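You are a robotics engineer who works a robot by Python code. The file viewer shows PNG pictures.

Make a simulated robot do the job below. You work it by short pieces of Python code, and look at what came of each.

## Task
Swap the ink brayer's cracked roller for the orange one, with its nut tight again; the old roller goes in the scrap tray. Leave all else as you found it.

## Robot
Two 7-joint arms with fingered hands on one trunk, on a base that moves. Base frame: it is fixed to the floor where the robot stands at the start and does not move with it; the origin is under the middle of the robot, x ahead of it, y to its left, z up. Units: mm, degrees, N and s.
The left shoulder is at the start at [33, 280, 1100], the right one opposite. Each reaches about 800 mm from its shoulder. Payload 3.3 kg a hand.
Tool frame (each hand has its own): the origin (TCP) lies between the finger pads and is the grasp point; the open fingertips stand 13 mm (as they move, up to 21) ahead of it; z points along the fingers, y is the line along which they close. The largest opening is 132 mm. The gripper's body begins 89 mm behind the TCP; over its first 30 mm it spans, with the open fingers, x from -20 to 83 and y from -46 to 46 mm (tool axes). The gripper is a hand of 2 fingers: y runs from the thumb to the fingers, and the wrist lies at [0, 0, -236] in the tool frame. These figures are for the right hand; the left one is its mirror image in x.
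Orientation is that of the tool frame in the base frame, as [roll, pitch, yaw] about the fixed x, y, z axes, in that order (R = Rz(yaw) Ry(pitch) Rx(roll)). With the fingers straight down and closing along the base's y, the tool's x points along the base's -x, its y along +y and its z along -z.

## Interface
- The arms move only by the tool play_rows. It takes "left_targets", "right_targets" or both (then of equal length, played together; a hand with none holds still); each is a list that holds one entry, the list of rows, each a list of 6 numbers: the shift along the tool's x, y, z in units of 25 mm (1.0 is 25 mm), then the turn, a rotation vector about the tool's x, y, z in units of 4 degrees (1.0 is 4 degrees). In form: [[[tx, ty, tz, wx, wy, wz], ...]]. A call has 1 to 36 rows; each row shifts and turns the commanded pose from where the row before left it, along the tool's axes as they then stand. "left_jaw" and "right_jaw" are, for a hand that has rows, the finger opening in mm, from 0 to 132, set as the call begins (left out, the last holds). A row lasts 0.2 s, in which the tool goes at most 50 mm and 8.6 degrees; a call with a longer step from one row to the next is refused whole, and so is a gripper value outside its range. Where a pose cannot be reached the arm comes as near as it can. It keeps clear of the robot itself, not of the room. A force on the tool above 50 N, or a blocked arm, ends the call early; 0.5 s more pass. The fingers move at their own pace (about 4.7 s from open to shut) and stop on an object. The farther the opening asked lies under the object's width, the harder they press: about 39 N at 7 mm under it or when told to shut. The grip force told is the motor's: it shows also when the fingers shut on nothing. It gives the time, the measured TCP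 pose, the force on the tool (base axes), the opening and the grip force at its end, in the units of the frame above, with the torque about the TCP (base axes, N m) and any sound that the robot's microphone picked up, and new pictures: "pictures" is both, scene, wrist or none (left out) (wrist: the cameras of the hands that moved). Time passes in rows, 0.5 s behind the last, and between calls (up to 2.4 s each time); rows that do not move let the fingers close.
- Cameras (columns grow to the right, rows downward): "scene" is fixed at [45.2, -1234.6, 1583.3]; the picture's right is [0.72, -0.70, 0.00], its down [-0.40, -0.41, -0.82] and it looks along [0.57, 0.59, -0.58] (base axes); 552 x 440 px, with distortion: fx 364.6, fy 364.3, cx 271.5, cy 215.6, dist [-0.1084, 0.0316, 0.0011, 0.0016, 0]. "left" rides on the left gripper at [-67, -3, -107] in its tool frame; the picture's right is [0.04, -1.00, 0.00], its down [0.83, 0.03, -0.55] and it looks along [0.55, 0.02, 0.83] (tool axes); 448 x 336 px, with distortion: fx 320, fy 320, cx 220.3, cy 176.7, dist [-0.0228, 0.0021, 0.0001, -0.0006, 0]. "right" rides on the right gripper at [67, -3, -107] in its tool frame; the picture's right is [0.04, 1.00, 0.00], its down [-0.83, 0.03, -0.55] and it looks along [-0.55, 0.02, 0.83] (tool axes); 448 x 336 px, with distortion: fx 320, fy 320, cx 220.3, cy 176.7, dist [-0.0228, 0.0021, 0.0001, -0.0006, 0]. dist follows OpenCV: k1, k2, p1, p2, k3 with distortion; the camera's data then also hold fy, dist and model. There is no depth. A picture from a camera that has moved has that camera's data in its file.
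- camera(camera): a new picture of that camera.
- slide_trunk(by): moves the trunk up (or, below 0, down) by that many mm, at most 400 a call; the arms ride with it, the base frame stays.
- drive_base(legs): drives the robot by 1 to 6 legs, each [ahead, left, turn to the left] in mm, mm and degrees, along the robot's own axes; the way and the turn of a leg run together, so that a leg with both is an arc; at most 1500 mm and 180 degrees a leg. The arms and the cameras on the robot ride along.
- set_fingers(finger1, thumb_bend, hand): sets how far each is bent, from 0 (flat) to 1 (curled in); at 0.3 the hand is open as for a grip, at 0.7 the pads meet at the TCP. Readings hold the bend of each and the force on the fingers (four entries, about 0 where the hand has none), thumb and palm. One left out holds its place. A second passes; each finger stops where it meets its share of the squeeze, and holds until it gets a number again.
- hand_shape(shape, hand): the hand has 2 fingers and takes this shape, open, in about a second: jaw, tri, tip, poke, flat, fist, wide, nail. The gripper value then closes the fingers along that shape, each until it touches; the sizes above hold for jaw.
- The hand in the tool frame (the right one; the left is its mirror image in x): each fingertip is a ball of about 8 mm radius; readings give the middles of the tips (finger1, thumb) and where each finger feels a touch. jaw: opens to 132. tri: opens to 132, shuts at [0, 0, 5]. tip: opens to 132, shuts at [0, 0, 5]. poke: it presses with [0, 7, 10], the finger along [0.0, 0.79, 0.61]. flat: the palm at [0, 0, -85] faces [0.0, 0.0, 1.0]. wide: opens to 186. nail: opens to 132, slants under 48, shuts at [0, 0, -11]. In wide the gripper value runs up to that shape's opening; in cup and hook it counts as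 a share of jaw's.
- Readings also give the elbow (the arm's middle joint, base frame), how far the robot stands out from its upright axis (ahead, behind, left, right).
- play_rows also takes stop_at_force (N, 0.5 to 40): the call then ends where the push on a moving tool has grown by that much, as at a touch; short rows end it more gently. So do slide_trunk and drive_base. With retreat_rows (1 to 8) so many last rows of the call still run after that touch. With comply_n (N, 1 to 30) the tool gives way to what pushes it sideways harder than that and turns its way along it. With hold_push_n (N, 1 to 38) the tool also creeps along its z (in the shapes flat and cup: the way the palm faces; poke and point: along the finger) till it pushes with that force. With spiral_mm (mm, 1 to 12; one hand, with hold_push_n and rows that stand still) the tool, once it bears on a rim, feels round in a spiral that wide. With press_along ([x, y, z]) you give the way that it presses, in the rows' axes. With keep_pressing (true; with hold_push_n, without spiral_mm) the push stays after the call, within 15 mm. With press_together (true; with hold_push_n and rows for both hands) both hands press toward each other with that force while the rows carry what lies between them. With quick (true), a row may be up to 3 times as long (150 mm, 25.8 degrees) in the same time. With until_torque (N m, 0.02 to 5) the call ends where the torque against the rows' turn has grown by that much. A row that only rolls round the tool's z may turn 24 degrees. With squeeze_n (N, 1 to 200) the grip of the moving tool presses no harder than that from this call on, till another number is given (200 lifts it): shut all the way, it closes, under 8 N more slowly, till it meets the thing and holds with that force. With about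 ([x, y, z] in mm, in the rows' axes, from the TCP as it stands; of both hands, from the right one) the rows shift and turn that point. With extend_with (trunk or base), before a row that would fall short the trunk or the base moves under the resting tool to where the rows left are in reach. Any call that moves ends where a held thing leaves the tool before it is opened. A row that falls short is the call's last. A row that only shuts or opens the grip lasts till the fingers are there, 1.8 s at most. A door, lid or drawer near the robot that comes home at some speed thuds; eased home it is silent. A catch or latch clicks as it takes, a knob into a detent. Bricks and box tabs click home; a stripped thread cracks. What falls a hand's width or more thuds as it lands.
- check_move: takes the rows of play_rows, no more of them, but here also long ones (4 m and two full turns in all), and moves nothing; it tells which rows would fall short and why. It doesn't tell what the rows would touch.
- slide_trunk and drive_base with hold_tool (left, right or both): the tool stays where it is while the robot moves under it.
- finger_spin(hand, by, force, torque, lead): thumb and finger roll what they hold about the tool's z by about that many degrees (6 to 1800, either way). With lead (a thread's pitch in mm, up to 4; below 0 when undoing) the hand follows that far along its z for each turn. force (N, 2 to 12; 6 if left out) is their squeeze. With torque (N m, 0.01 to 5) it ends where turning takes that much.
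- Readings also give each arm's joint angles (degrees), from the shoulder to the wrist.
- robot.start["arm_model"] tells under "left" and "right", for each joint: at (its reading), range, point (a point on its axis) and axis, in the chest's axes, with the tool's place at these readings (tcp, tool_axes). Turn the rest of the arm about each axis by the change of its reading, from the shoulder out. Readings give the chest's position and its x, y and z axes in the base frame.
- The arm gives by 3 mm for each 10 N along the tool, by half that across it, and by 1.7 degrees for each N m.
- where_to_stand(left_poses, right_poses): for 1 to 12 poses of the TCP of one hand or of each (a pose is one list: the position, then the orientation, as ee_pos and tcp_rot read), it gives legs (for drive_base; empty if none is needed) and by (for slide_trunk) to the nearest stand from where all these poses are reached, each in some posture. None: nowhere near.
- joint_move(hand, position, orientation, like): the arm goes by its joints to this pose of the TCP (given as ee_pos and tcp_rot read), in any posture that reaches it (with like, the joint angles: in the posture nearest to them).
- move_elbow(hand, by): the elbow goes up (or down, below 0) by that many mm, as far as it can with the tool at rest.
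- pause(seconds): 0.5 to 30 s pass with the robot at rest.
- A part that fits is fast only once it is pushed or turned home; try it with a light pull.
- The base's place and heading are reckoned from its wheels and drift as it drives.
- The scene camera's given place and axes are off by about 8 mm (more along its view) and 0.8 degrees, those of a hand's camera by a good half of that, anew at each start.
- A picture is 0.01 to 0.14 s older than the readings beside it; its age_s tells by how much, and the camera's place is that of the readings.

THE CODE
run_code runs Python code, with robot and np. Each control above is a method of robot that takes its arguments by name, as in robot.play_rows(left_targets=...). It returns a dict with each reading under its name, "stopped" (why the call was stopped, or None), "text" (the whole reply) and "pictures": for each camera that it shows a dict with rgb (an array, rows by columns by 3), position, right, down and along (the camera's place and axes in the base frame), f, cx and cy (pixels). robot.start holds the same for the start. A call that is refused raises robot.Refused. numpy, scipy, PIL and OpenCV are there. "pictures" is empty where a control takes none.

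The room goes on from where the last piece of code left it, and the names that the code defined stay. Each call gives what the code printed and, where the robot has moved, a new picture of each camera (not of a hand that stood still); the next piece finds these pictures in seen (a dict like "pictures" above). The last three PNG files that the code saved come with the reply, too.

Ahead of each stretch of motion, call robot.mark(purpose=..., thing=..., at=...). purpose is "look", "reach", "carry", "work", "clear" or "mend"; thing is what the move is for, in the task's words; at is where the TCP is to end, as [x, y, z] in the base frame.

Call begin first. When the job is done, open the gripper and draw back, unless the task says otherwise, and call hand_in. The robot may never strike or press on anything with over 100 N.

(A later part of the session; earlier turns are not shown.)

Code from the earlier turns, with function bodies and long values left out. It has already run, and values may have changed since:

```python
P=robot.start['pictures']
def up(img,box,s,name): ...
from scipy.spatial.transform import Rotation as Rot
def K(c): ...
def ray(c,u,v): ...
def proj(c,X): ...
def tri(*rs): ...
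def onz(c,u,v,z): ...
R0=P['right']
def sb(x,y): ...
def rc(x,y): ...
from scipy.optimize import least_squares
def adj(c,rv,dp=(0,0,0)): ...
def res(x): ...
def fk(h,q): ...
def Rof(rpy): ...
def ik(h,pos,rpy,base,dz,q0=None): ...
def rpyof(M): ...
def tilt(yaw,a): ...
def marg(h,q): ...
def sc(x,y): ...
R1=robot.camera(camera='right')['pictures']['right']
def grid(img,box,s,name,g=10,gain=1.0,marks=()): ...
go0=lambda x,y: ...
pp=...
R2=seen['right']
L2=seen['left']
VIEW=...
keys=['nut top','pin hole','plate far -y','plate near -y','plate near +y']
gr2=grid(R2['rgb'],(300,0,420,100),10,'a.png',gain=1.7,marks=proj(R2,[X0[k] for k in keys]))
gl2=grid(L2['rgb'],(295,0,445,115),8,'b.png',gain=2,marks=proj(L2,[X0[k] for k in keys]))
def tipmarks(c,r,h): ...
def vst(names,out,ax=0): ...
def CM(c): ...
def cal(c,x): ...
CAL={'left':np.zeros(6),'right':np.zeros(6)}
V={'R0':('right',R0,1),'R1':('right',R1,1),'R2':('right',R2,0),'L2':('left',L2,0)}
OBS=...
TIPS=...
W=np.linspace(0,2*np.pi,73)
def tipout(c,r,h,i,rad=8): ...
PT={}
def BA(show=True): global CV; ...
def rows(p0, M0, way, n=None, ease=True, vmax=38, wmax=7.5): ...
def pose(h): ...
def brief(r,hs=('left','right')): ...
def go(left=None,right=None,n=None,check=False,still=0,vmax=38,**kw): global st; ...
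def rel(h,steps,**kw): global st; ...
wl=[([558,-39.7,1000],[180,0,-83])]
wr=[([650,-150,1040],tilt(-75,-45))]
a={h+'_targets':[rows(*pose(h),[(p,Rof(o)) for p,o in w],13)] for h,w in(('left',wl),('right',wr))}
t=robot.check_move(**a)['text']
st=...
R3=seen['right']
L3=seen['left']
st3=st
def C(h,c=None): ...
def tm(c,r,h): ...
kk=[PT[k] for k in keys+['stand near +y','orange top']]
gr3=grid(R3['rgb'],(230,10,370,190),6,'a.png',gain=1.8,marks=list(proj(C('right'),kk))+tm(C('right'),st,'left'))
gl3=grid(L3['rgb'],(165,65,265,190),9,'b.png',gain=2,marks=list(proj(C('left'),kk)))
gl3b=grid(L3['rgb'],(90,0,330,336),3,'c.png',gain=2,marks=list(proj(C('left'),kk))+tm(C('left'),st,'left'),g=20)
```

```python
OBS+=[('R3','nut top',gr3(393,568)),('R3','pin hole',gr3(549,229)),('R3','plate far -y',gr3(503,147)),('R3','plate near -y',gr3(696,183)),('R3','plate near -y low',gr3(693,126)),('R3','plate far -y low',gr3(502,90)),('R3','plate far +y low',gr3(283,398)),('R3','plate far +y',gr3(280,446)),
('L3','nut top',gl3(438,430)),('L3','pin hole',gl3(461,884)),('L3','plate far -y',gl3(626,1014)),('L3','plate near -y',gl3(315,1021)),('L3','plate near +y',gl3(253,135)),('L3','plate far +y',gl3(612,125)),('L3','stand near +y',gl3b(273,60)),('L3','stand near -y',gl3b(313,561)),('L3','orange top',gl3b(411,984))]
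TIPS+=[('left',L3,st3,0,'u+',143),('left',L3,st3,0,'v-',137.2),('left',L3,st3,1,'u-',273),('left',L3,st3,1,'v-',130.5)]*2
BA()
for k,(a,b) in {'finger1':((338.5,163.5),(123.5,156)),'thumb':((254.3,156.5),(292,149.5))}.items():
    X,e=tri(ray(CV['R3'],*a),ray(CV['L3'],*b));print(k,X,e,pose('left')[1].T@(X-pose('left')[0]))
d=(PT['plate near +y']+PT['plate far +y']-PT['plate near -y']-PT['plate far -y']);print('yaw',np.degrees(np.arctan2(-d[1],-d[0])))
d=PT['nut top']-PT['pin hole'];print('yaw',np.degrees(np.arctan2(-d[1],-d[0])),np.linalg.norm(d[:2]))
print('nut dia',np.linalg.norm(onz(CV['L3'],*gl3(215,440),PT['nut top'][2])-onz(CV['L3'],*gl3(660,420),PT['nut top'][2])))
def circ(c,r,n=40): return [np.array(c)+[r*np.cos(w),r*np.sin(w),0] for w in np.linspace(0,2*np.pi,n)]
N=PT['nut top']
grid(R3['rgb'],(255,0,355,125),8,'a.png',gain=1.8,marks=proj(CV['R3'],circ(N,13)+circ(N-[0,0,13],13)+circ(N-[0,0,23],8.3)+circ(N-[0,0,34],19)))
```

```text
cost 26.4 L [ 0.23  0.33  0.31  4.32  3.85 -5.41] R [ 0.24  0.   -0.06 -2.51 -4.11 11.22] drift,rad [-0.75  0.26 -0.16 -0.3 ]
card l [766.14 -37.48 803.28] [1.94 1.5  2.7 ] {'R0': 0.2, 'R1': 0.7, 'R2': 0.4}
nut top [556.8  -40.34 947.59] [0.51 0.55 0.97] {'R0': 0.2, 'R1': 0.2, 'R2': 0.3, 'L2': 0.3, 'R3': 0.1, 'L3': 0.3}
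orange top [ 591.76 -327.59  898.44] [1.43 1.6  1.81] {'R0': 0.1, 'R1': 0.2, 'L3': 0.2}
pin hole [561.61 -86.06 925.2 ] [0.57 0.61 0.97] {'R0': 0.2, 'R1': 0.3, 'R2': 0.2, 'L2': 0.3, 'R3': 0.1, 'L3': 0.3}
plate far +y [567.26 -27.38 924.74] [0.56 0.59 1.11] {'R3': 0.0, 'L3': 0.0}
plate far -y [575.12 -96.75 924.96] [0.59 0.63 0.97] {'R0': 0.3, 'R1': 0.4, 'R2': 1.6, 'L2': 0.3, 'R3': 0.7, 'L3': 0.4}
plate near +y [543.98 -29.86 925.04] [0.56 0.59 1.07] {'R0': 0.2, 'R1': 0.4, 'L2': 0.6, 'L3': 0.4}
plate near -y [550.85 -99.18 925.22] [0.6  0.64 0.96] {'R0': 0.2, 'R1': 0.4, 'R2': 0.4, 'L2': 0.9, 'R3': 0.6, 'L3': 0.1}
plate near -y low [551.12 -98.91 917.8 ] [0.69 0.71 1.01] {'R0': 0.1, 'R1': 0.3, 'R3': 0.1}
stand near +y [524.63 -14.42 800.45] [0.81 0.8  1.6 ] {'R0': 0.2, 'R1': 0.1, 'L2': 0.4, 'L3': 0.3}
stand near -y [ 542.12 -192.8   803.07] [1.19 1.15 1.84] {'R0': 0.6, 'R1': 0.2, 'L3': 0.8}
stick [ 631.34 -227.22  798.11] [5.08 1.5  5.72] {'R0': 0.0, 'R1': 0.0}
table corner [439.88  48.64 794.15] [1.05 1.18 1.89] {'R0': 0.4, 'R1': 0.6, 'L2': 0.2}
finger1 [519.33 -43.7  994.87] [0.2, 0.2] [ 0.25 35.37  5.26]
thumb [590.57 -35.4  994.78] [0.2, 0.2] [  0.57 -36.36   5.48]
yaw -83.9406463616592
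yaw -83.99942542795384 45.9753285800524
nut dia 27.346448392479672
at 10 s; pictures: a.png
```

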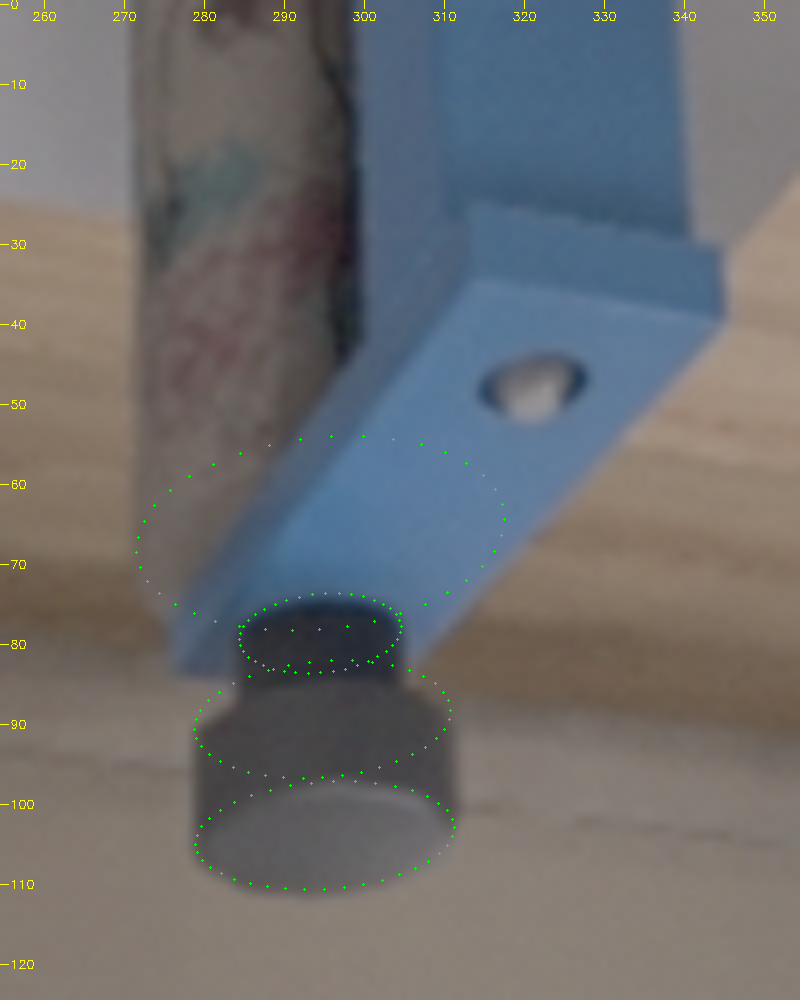

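```python
robot.mark(purpose="reach",thing="the brayer's nut",at=[556.5,-40.1,946.3])
go(left=[([556.5,-40.1,946.3],[180,0,-84])],n=6,left_jaw=36,stop_at_force=6)
R4=robot.camera(camera='right')['pictures']['right'];L4=robot.camera(camera='left')['pictures']['left']
grid(R4['rgb'],(245,20,365,145),8,'a.png',gain=1.8,marks=list(proj(C('right',R4),circ(N,13)))+tm(C('right',R4),st,'left'))
grid(L4['rgb'],(120,90,300,240),6,'b.png',gain=2,marks=list(proj(C('left',L4),circ(N,13)+[PT['pin hole']]))+tm(C('left',L4),st,'left'))
```

```text
t 12.3 stopped None
  > left joints allow a turn about the tool's z of: [0.0, -210.0]
left {'ee_pos': [558.7, -41.7, 947.8], 'tcp_rot': [179.6, 0.0, -83.9], 'force': [0.0, 0.1, 0.1], 'moment': [0.01, 0.02, -0.01], 'grip_width': 36.6, 'grip_force': 0.1, 'finger forces': [0.0, 0.1, 0.0, 0.0, 0.1, 0.0], 'fingertips': [[0.6, 26.4, 4.5], [-0.1, -27.0, 4.3]], 'joint angles': [102.9, -16.8, -110.6, 65.7, -72.4, 20.4, -36.0]}
at 12 s; pictures: scene, left, a.png, b.png
```

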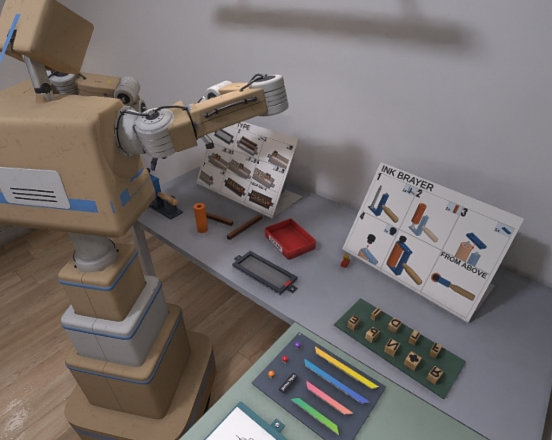

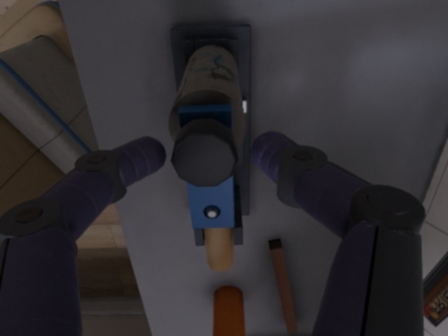

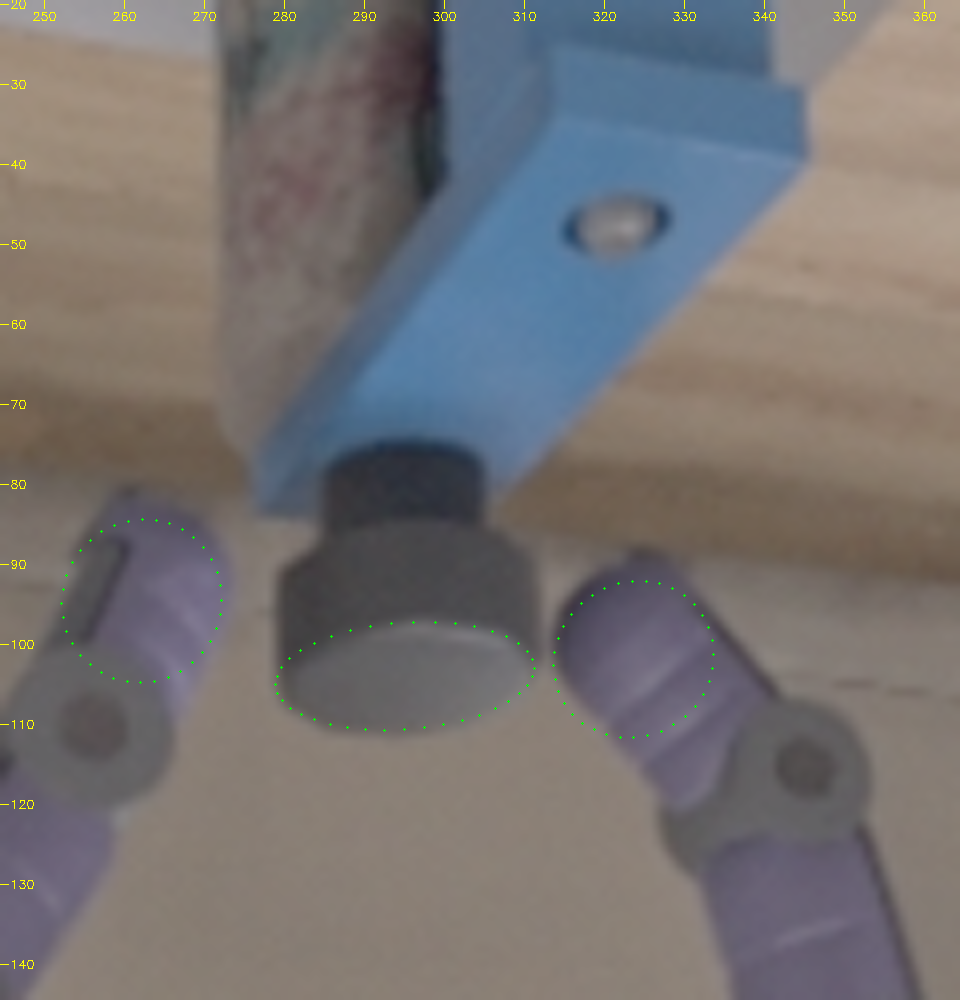

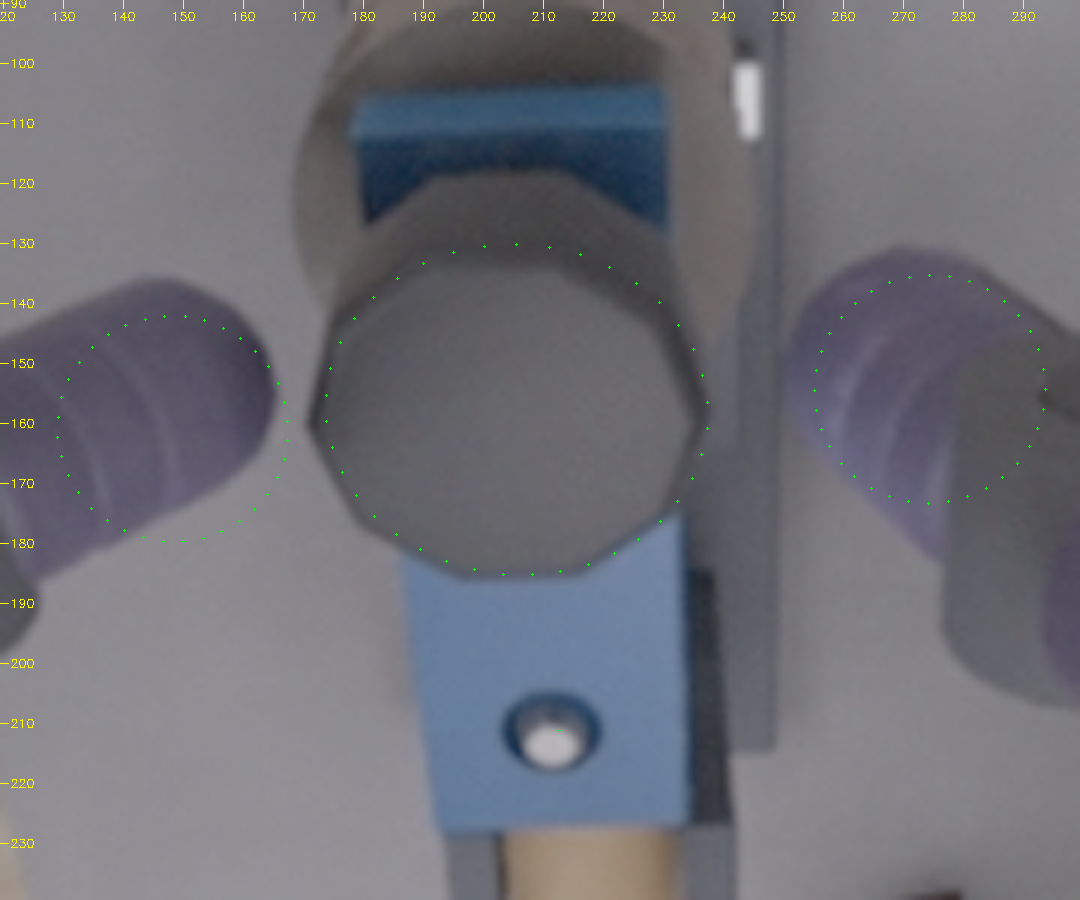

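```python
rr=robot.camera(camera='left');print(rr['text']);print(L4['position'],seen['left']['position'])
V['L4']=('left',L4,0);st4=st
gl4=lambda x,y:(120+(x+.5)/6-.5,90+(y+.5)/6-.5)
OBS+=[('L4','nut top',gl4(508,424)),('L4','pin hole',gl4(551,731)),('L4','plate far -y',gl4(691,822)),('L4','plate near -y',gl4(438,831)),('L4','plate near +y',gl4(350,140)),('L4','plate far +y',gl4(665,127))]
BA(False);N=PT['nut top'];print(N,CAL)
for k,(a,b) in {'finger1':((323.6,99.3),(146,155.3)),'thumb':((263.3,92),(270,150.5))}.items():
    X,e=tri(ray(CV['R3'],*a),ray(CV['L4'],*b));print(k,X,e,pose('left')[1].T@(X-pose('left')[0]))
```

```text
taken
[ 554.    25.9 1054.3] [ 554.    25.9 1054.3]
[556.59 -40.49 947.73] {'left': array([ 0.18,  0.28,  0.32,  4.54,  3.75, -5.6 ]), 'right': array([ 0.23,  0.04, -0.09, -2.56, -4.09, 11.12])}
finger1 [531.24 -43.94 940.39] [0.1, 0.1] [-0.69 27.49  7.6 ]
thumb [584.22 -38.29 940.62] [0.1, 0.1] [ -0.68 -25.79   7.  ]
at 12 s; pictures: none, as the robot has not moved
```

```python
print(robot.check_move(left_targets=[[[0,0,0,0,0,2.5]]*12])['text'])
print(robot.check_move(left_targets=[[[0,0,0,0,0,-2.5]]*12])['text'])
```

```text
every row is in reach
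left fingertips at the last pose, as now bent (base frame): [[569.0, -17.0, 942.0], [547.0, -66.0, 943.0]]
every row is in reach
left fingertips at the last pose, as now bent (base frame): [[574.0, -62.0, 942.0], [542.0, -19.0, 943.0]]
at 12 s; pictures: scene
```

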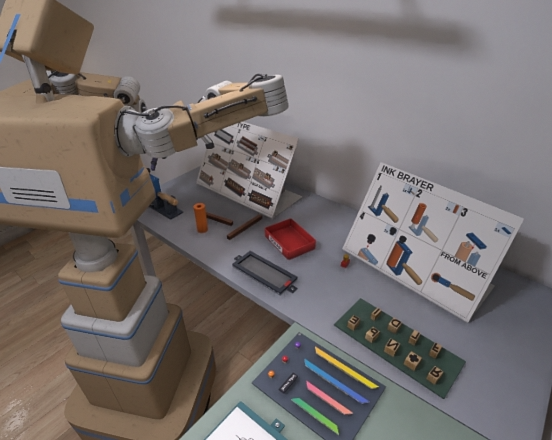

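```python
robot.mark(purpose="work",thing="the brayer's nut",at=[557.4,-40.9,949])
rel('left',[[-1.3,0.8,0.4]],left_jaw=31)
st=robot.finger_spin(hand='left',by=-360,force=10,lead=-1.25);brief(st,['left'])
def nutpics():
    global Rn,Ln
    Rn=robot.camera(camera='right')['pictures']['right'];Ln=robot.camera(camera='left')['pictures']['left']
    grid(Rn['rgb'],(245,20,365,145),8,'a.png',gain=1.8,marks=list(proj(C('right',Rn),circ(N,13))))
    grid(Ln['rgb'],(120,90,300,240),6,'b.png',gain=2,marks=list(proj(C('left',Ln),circ(N,13)+[PT['pin hole']]))+tm(C('left',Ln),st,'left'))
nutpics()
```

```text
t 13.0 stopped None
  > left joints allow a turn about the tool's z of: [10.0, -210.0]
left {'ee_pos': [556.4, -40.0, 948.1], 'tcp_rot': [179.7, 0.1, -83.9], 'force': [-0.5, 0.3, 0.4], 'moment': [0.01, -0.03, 0.02], 'grip_width': 28.9, 'grip_force': 0.0, 'finger forces': [7.6, 0.0, 0.1, 0.0, 7.3, 0.0], 'fingertips': [[0.0, 18.3, 4.4], [-0.5, -21.0, 2.7]], 'joint angles': [103.0, -16.4, -110.4, 66.5, -72.5, 20.1, -35.7]}
t 40.4 stopped None
  > fingers rolled: -360.0
  > strokes: 4
left {'ee_pos': [556.7, -38.7, 948.7], 'tcp_rot': [180.0, 0.0, 95.9], 'force': [-0.1, 0.3, 0.4], 'moment': [0.0, -0.01, 0.0], 'grip_width': 31.8, 'grip_force': 0.0, 'finger forces': [0.0, 0.0, 0.0, 0.1, 0.1, 0.1], 'fingertips': [[-0.2, 24.4, 5.3], [-0.3, -25.6, 5.3]], 'joint angles': [95.8, -15.5, -97.1, 61.0, -84.8, 8.1, 136.8]}
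at 40 s; pictures: scene, left, a.png, b.png
```

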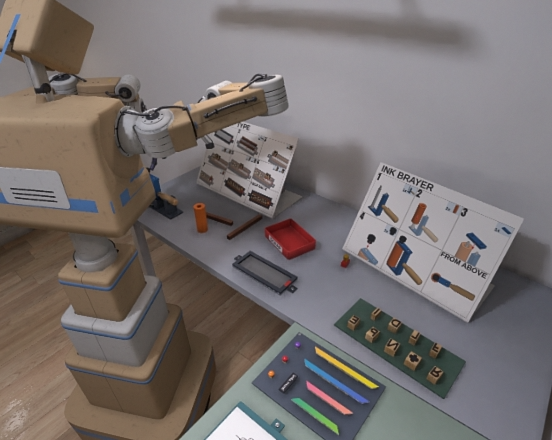

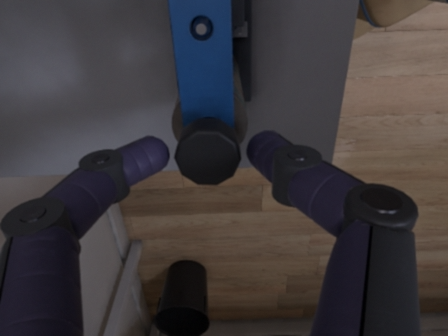

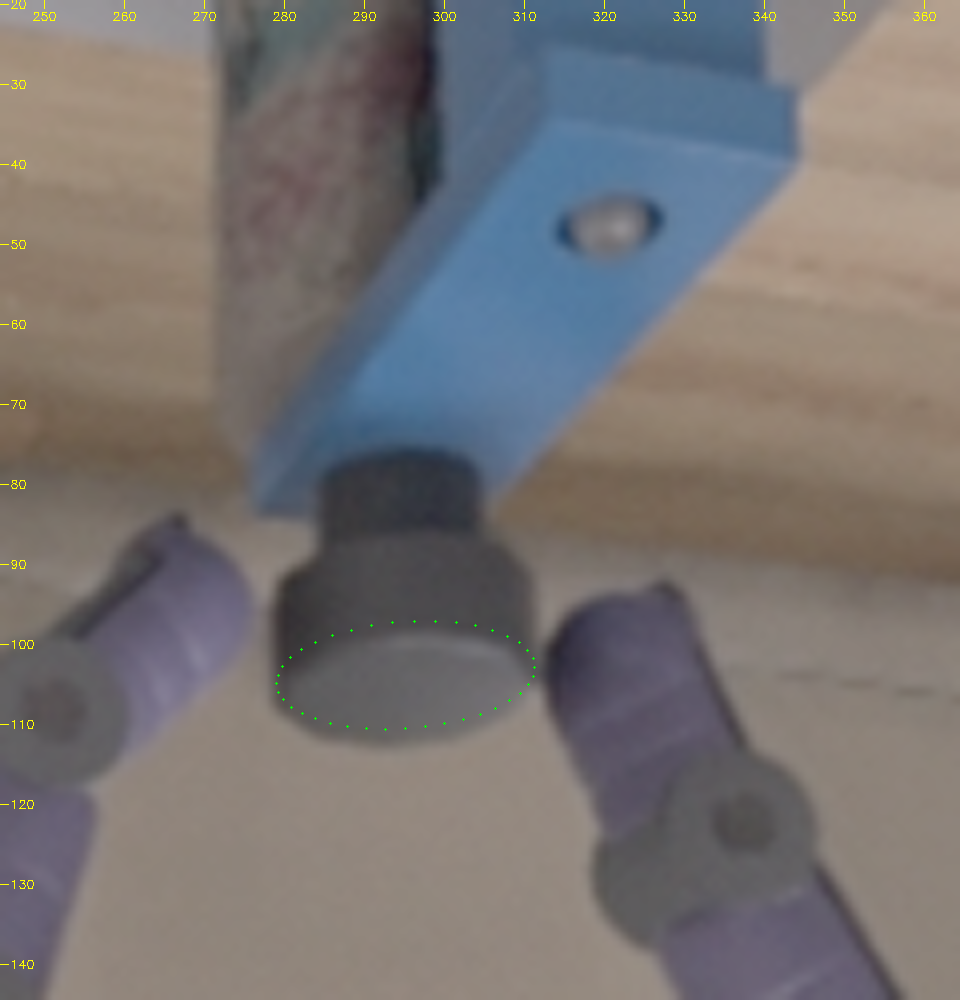

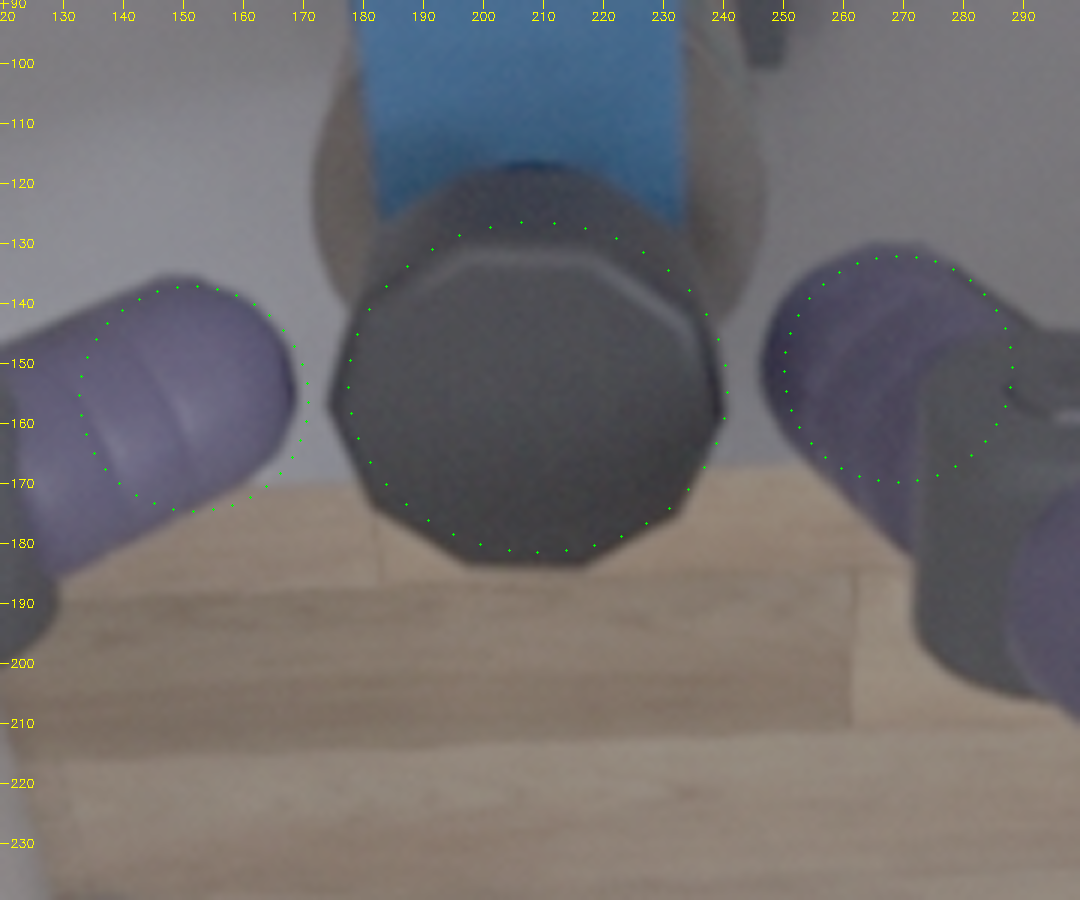

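```python
R5,L5,st5=Rn,Ln,st
def edge(img,u0,u1,v0,v1):
    g=img[v0:v1,u0:u1].astype(float).mean((1,2));a,b=g[:2].mean(),g[-2:].mean();return v0-.5+((b-g)/(b-a)).sum()
e0=edge(R4['rgb'],290,297,106,118);e1=edge(R5['rgb'],290,297,107,119);k_px=(proj(CV['R3'],N+[0,0,1])-proj(CV['R3'],N))[0,1];print(e0,e1,(e1-e0)/k_px)
robot.mark(purpose="work",thing="the brayer's nut",at=[556.6,-39.5,954])
st=robot.finger_spin(hand='left',by=-1800,force=10,lead=-1.5);brief(st,['left'])
nutpics()
```

```text
111.37056737588652 112.74983649444081 1.2229162003000917
t 107.8 stopped None
  > fingers rolled: -490.0
  > strokes: 8
left {'ee_pos': [557.8, -39.1, 950.2], 'tcp_rot': [-179.5, 0.0, 105.7], 'force': [-0.3, -0.2, 0.2], 'moment': [0.03, 0.01, -0.02], 'grip_width': 32.3, 'grip_force': 0.1, 'finger forces': [0.0, 0.0, 0.1, 0.1, 0.1, 0.0], 'fingertips': [[-0.2, 24.4, 5.3], [-0.3, -24.4, 5.3]], 'joint angles': [96.3, -15.7, -98.4, 60.7, -84.1, 9.6, 146.7]}
at 108 s; pictures: scene, left, a.png, b.png
```

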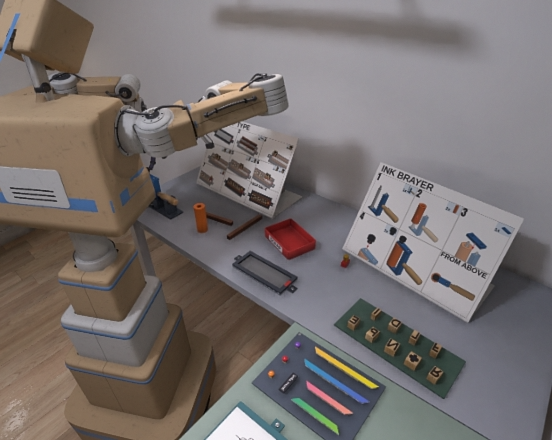

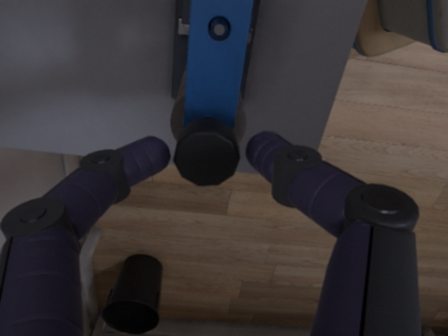

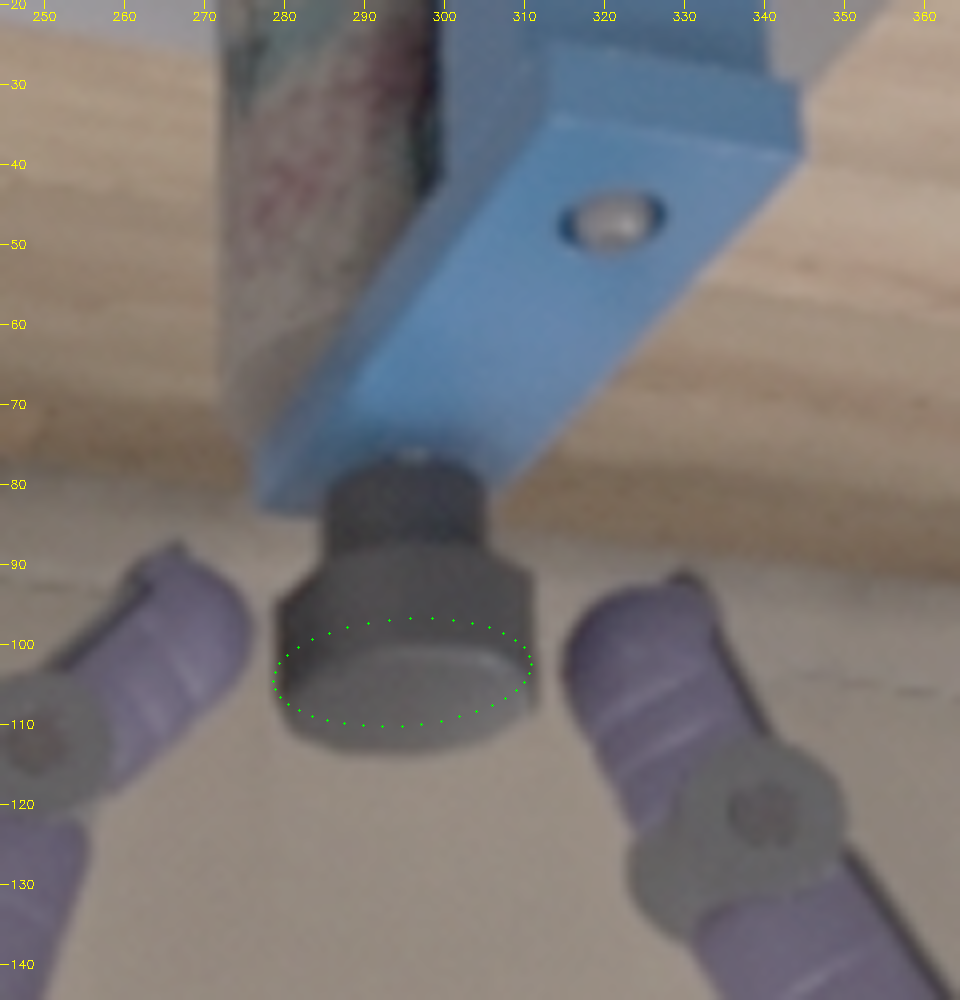

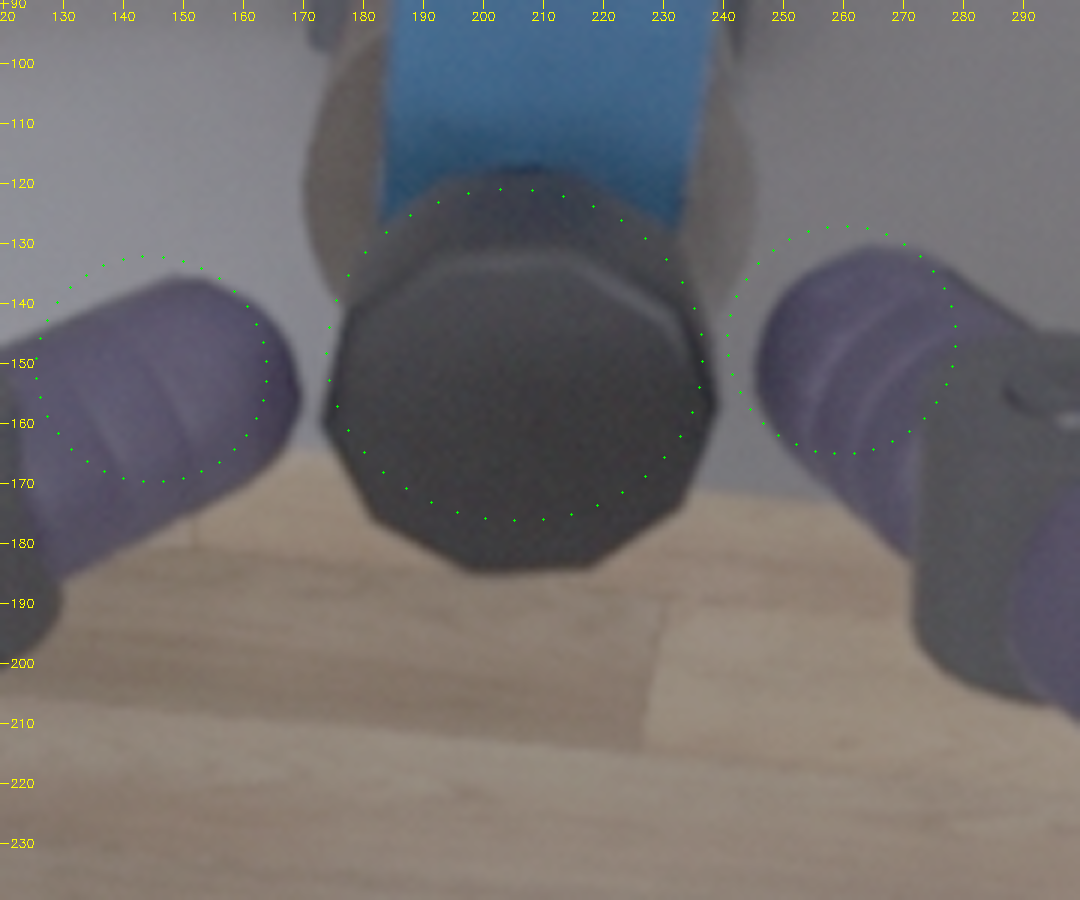

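```python
print(st['text'])
print(Ln['position'],seen['left']['position'],Rn['position'],R5['position'])
for c,r_ in((L2,VIEW['L2']),(L3,(0,st3['left_ee_pos'],st3['left_tcp_rot'])),(L4,(0,st4['left_ee_pos'],st4['left_tcp_rot'])),(L5,(0,st5['left_ee_pos'],st5['left_tcp_rot'])),(Ln,(0,st['left_ee_pos'],st['left_tcp_rot']))):
    M=Rof(r_[2]);print(M.T@(c['position']-np.array(r_[1])),(M.T@CM(c)).T.round(4).tolist())
for c,r_ in((R2,VIEW['R2']),(R3,(0,st3['right_ee_pos'],st3['right_tcp_rot'])),(R4,(0,st4['right_ee_pos'],st4['right_tcp_rot'])),(R5,(0,st5['right_ee_pos'],st5['right_tcp_rot'])),(Rn,(0,st['right_ee_pos'],st['right_tcp_rot']))):
    M=Rof(r_[2]);print(M.T@(c['position']-np.array(r_[1])),(M.T@CM(c)).T.round(4).tolist())
print((edge(Rn['rgb'],290,297,108,120)-e0)/k_px)
```

```text
t: 107.8
left_ee_pos: [557.8, -39.1, 950.2]
left_tcp_rot: [-179.5, 0.0, 105.7]
left_force: [-0.3, -0.2, 0.2]
left_mean force: [0.29, -0.22, -0.51]
left_moment: [0.03, 0.01, -0.02]
left_grip_width: 32.3
left_grip_force: 0.1
left_shape: tip
left_bend: [0.6, 0.6]
left_finger forces: [0.0, 0.0, 0.1, 0.1, 0.1, 0.0]
left_fingertips: [[-0.2, 24.4, 5.3], [-0.3, -24.4, 5.3]]
left_joint angles: [96.3, -15.7, -98.4, 60.7, -84.1, 9.6, 146.7]
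left_elbow: [379.0, 58.9, 1278.5]
right_ee_pos: [648.7, -151.3, 1039.6]
right_tcp_rot: [-179.8, 44.9, -74.9]
right_force: [0.7, 0.0, 0.1]
right_mean force: [0.23, 0.14, -0.11]
right_moment: [-0.03, -0.01, 0.01]
right_grip_width: 132.0
right_grip_force: 0.2
right_shape: jaw
right_bend: [0.3, 0.3]
right_finger forces: [0.0, 0.0, 0.0, 0.1, 0.1, 0.1]
right_fingertips: [[-0.8, 73.6, 5.1], [0.2, -73.4, 4.8]]
right_joint angles: [109.1, 57.6, -113.1, 123.5, -33.5, 6.1, -1.0]
right_elbow: [694.8, -557.9, 1297.8]
trunk travel left (down, up): [-534.0, 227.0]
robot x, y, heading: [239.6, -256.5, 35.4]
stands out: [479.0, 304.0, 342.0, 583.0]
chest position: [245.0, -253.4, 1252.7]
chest axes: [[0.8128, 0.5823, -0.0168], [-0.5824, 0.8129, 0.002], [0.0148, 0.0082, 0.9999]]
fingers rolled: -490.0
strokes: 8
[ 571.3 -102.7 1058.2] [ 571.3 -102.7 1058.2] [ 683.3 -269.8 1069.3] [ 683.1 -269.3 1068.8]
[ -65.24   -1.47 -106.93] [[0.0408, -0.9992, 0.0007], [0.8335, 0.0336, -0.5516], [0.5511, 0.023, 0.8341]]
[ -66.35   -3.79 -107.79] [[0.0395, -0.9992, 0.0029], [0.8322, 0.0312, -0.5538], [0.5533, 0.0243, 0.8327]]
[ -67.72   -1.77 -106.51] [[0.0423, -0.9992, -0.0014], [0.8323, 0.036, -0.5531], [0.5526, 0.0224, 0.8332]]
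[ -67.3    -2.53 -107.2 ] [[0.041, -0.9992, 0.0016], [0.8316, 0.0333, -0.5544], [0.5538, 0.024, 0.8323]]
[ -64.88   -5.16 -107.96] [[0.0404, -0.9992, 0.0009], [0.8328, 0.0332, -0.5526], [0.5522, 0.0231, 0.8334]]
[  66.39   -3.11 -108.56] [[0.0401, 0.9992, 0.002], [-0.831, 0.0345, -0.5553], [-0.5549, 0.0206, 0.8317]]
[  67.31   -2.18 -107.31] [[0.0431, 0.9991, -0.0007], [-0.8336, 0.0355, -0.5512], [-0.5506, 0.0243, 0.8344]]
[  67.37   -1.9  -107.22] [[0.0423, 0.9992, 0.0012], [-0.8336, 0.036, -0.5512], [-0.5507, 0.0222, 0.8345]]
[  67.39   -2.18 -107.24] [[0.0426, 0.9991, -0.0004], [-0.8335, 0.0352, -0.5515], [-0.5509, 0.0239, 0.8342]]
[  66.46   -2.91 -108.15] [[0.042, 0.9991, -0.0016], [-0.8336, 0.0342, -0.5514], [-0.5509, 0.0245, 0.8342]]
2.218340780583344
at 108 s; pictures: none, as the robot has not moved
```

```python
robot.mark(purpose="work",thing="the brayer's nut",at=[556.6,-39.5,954])
st=robot.finger_spin(hand='left',by=-1800,force=10,lead=-1.0);brief(st,['left'])
nutpics()
print((edge(Rn['rgb'],290,297,109,122)-e0)/k_px)
```

```text
t 174.2 stopped None
  > fingers rolled: -451.0
  > strokes: 8
left {'ee_pos': [557.3, -37.9, 951.6], 'tcp_rot': [-178.6, 0.0, 105.7], 'force': [-0.1, 0.6, -0.7], 'moment': [0.0, -0.02, -0.02], 'grip_width': 32.5, 'grip_force': 0.1, 'finger forces': [0.1, 0.0, 0.0, 0.0, 0.1, 0.0], 'fingertips': [[-0.2, 24.4, 5.3], [0.8, -24.9, 4.7]], 'joint angles': [98.2, -16.6, -102.2, 59.6, -81.8, 14.2, 146.4]}
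4.226455781759578
at 174 s; pictures: scene, a.png, b.png
```

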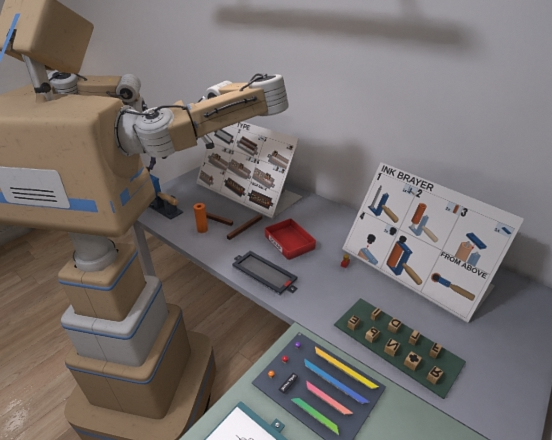

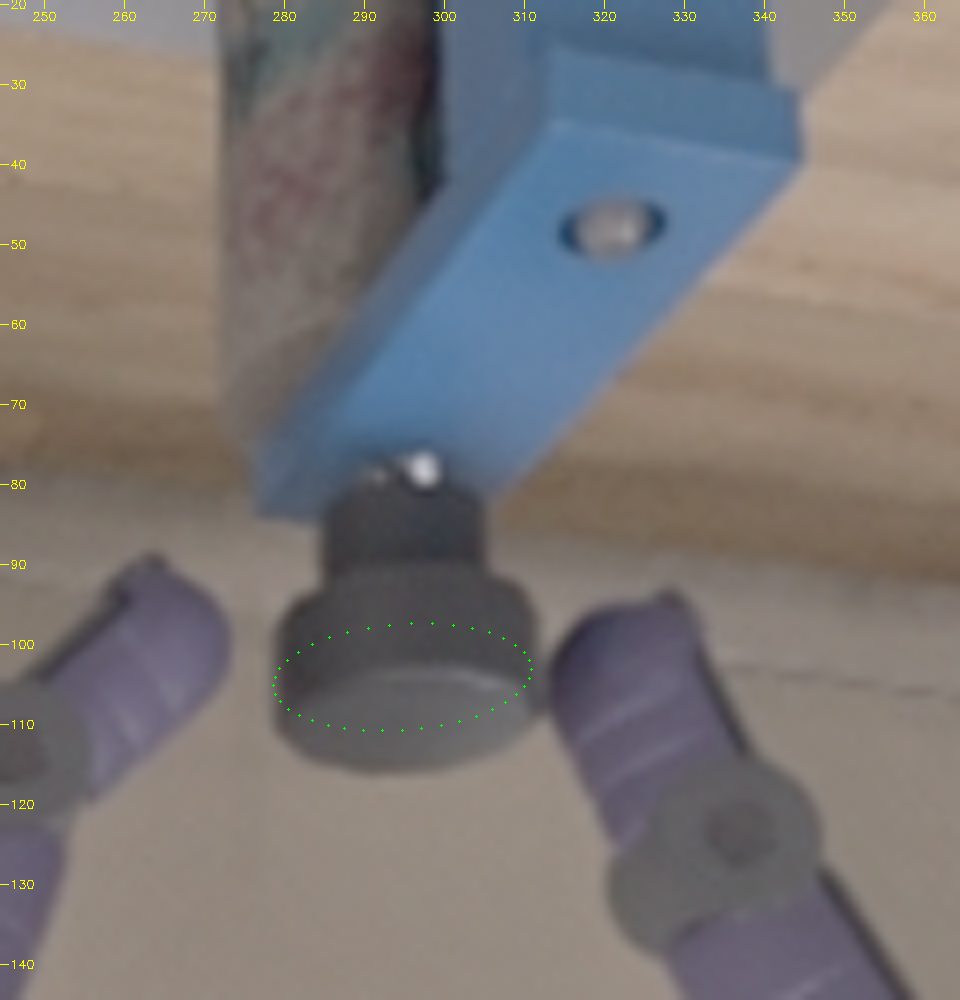

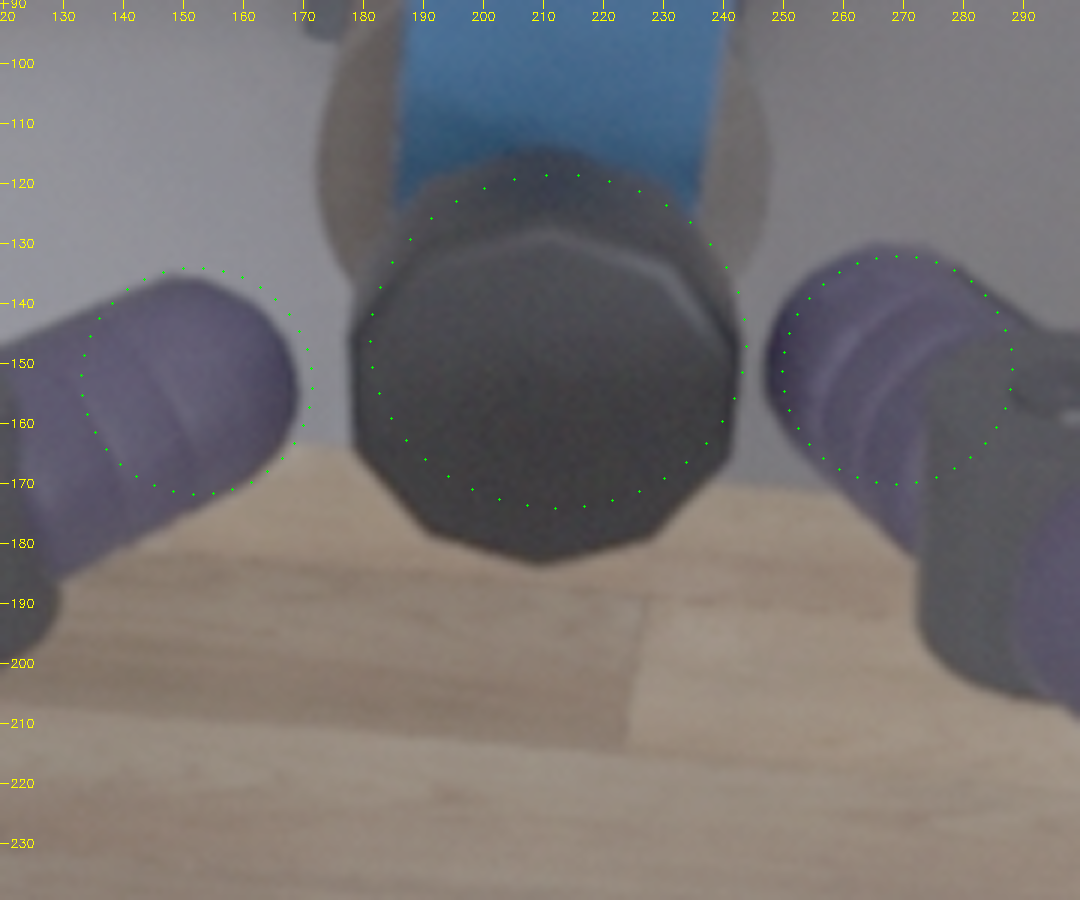

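```python
robot.mark(purpose="work",thing="the brayer's nut",at=[556.6,-39.5,954])
go(left=[([556.6,-39.3,951.8],[180,0,105.7])],n=1)
st=robot.finger_spin(hand='left',by=-1800,force=10,lead=-1.25);brief(st,['left'])
nutpics()
```

```text
t 175.0 stopped None
  > left joints allow a turn about the tool's z of: [70.0, -20.0]
left {'ee_pos': [556.6, -40.1, 951.5], 'tcp_rot': [179.7, 0.0, 106.2], 'force': [0.1, 0.1, -0.3], 'moment': [0.03, 0.01, 0.01], 'grip_width': 32.4, 'grip_force': 0.1, 'finger forces': [0.0, 0.1, 0.1, 0.0, 0.0, 0.0], 'fingertips': [[-0.1, 25.3, 4.9], [0.8, -24.9, 4.7]], 'joint angles': [97.9, -15.1, -100.7, 63.6, -81.5, 11.5, 149.5]}
t 199.1 stopped it has come off its thread and is still held
  > fingers rolled: -180.0
  > strokes: 3
  > stopped: it has come off its thread and is still held
left {'ee_pos': [557.9, -38.6, 956.3], 'tcp_rot': [179.7, -0.1, 106.2], 'force': [-0.2, 0.2, -0.5], 'moment': [0.0, 0.0, 0.0], 'grip_width': 24.2, 'grip_force': 10.1, 'finger forces': [8.8, 0.0, 0.0, 0.0, 8.8, 0.0], 'fingertips': [[-0.1, 19.5, 4.8], [-0.2, -19.7, 3.2]], 'joint angles': [98.5, -15.3, -100.8, 63.4, -81.6, 11.8, 149.6]}
at 199 s; pictures: scene, left, a.png, b.png
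```

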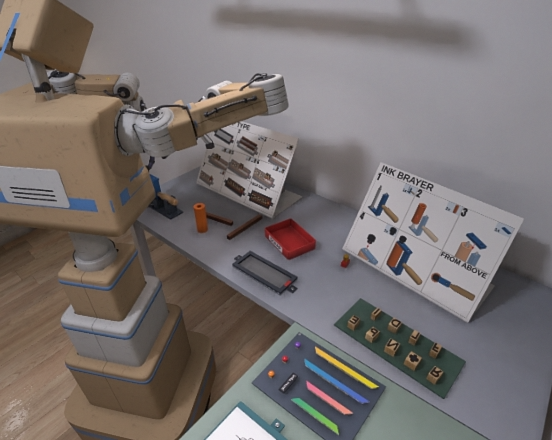

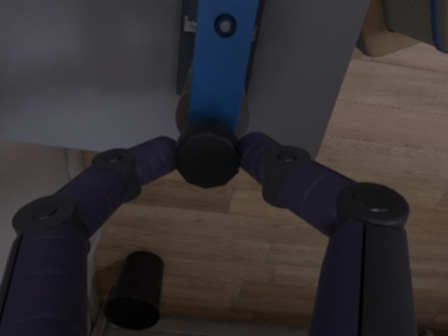

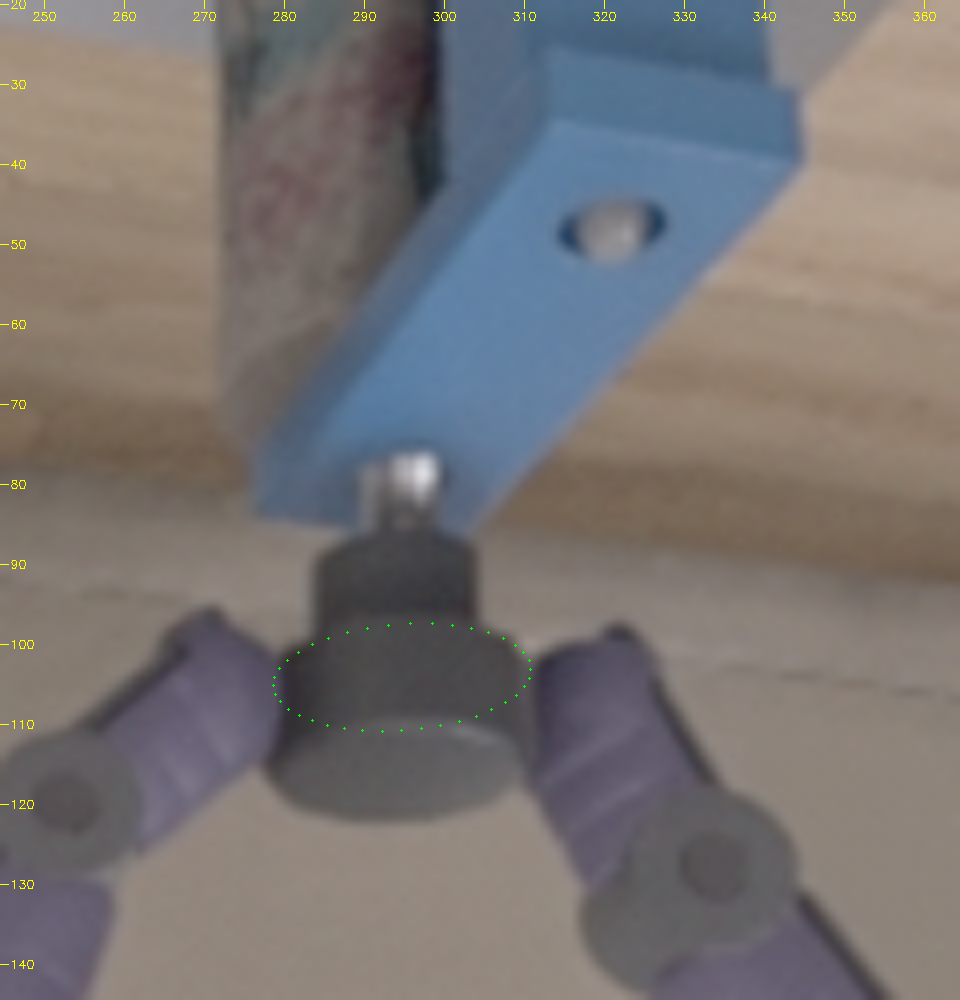

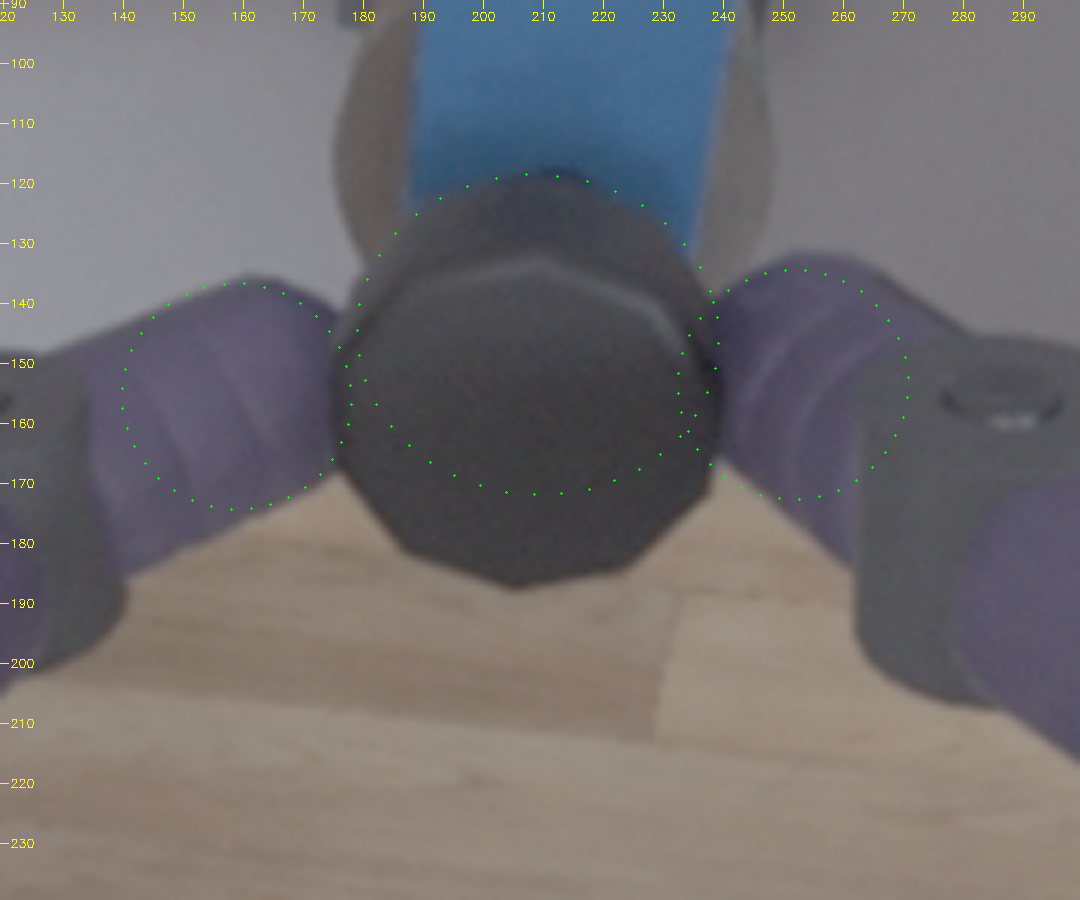

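```python
R6,L6,st6=Rn,Ln,st
wl=[([557.3,-39.2,978],[180,0,106]),([530,-12,982],[180,0,30]),([505,10,950],[180,0,-44]),([505,10,832],[180,0,-44])]
go(left=wl,check=True)
robot.mark(purpose="carry",thing="the brayer's nut",at=[505,10,817])
go(left=wl)
Ln=robot.camera(camera='left')['pictures']['left'];R7=robot.camera(camera='right')['pictures']['right']
grid(R7['rgb'],(255,10,365,115),9,'a.png',gain=1.8,marks=list(proj(C('right',R7),circ(N-[0,0,12],4,12))))
```

```text
26 every row is in reach
left fingertips at the last pose, as now bent (base frame): [[491.0, -4.0, 827.0], [518.0, 24.0, 828.0]]
t 204.7 stopped None
  > left joints allow a turn about the tool's z of: [190.0, -180.0]
left {'ee_pos': [503.8, 11.2, 832.2], 'tcp_rot': [-179.8, 0.0, -43.7], 'force': [0.4, -1.0, -0.4], 'moment': [0.02, -0.01, -0.01], 'grip_width': 23.5, 'grip_force': 39.0, 'finger forces': [35.7, 0.1, 0.0, 0.0, 35.8, 0.1], 'fingertips': [[-0.1, 17.9, 4.0], [0.0, -18.3, 3.5]], 'joint angles': [94.9, -7.2, -127.7, 81.4, -52.6, 9.0, 11.0]}
at 205 s; pictures: scene, left, a.png
```

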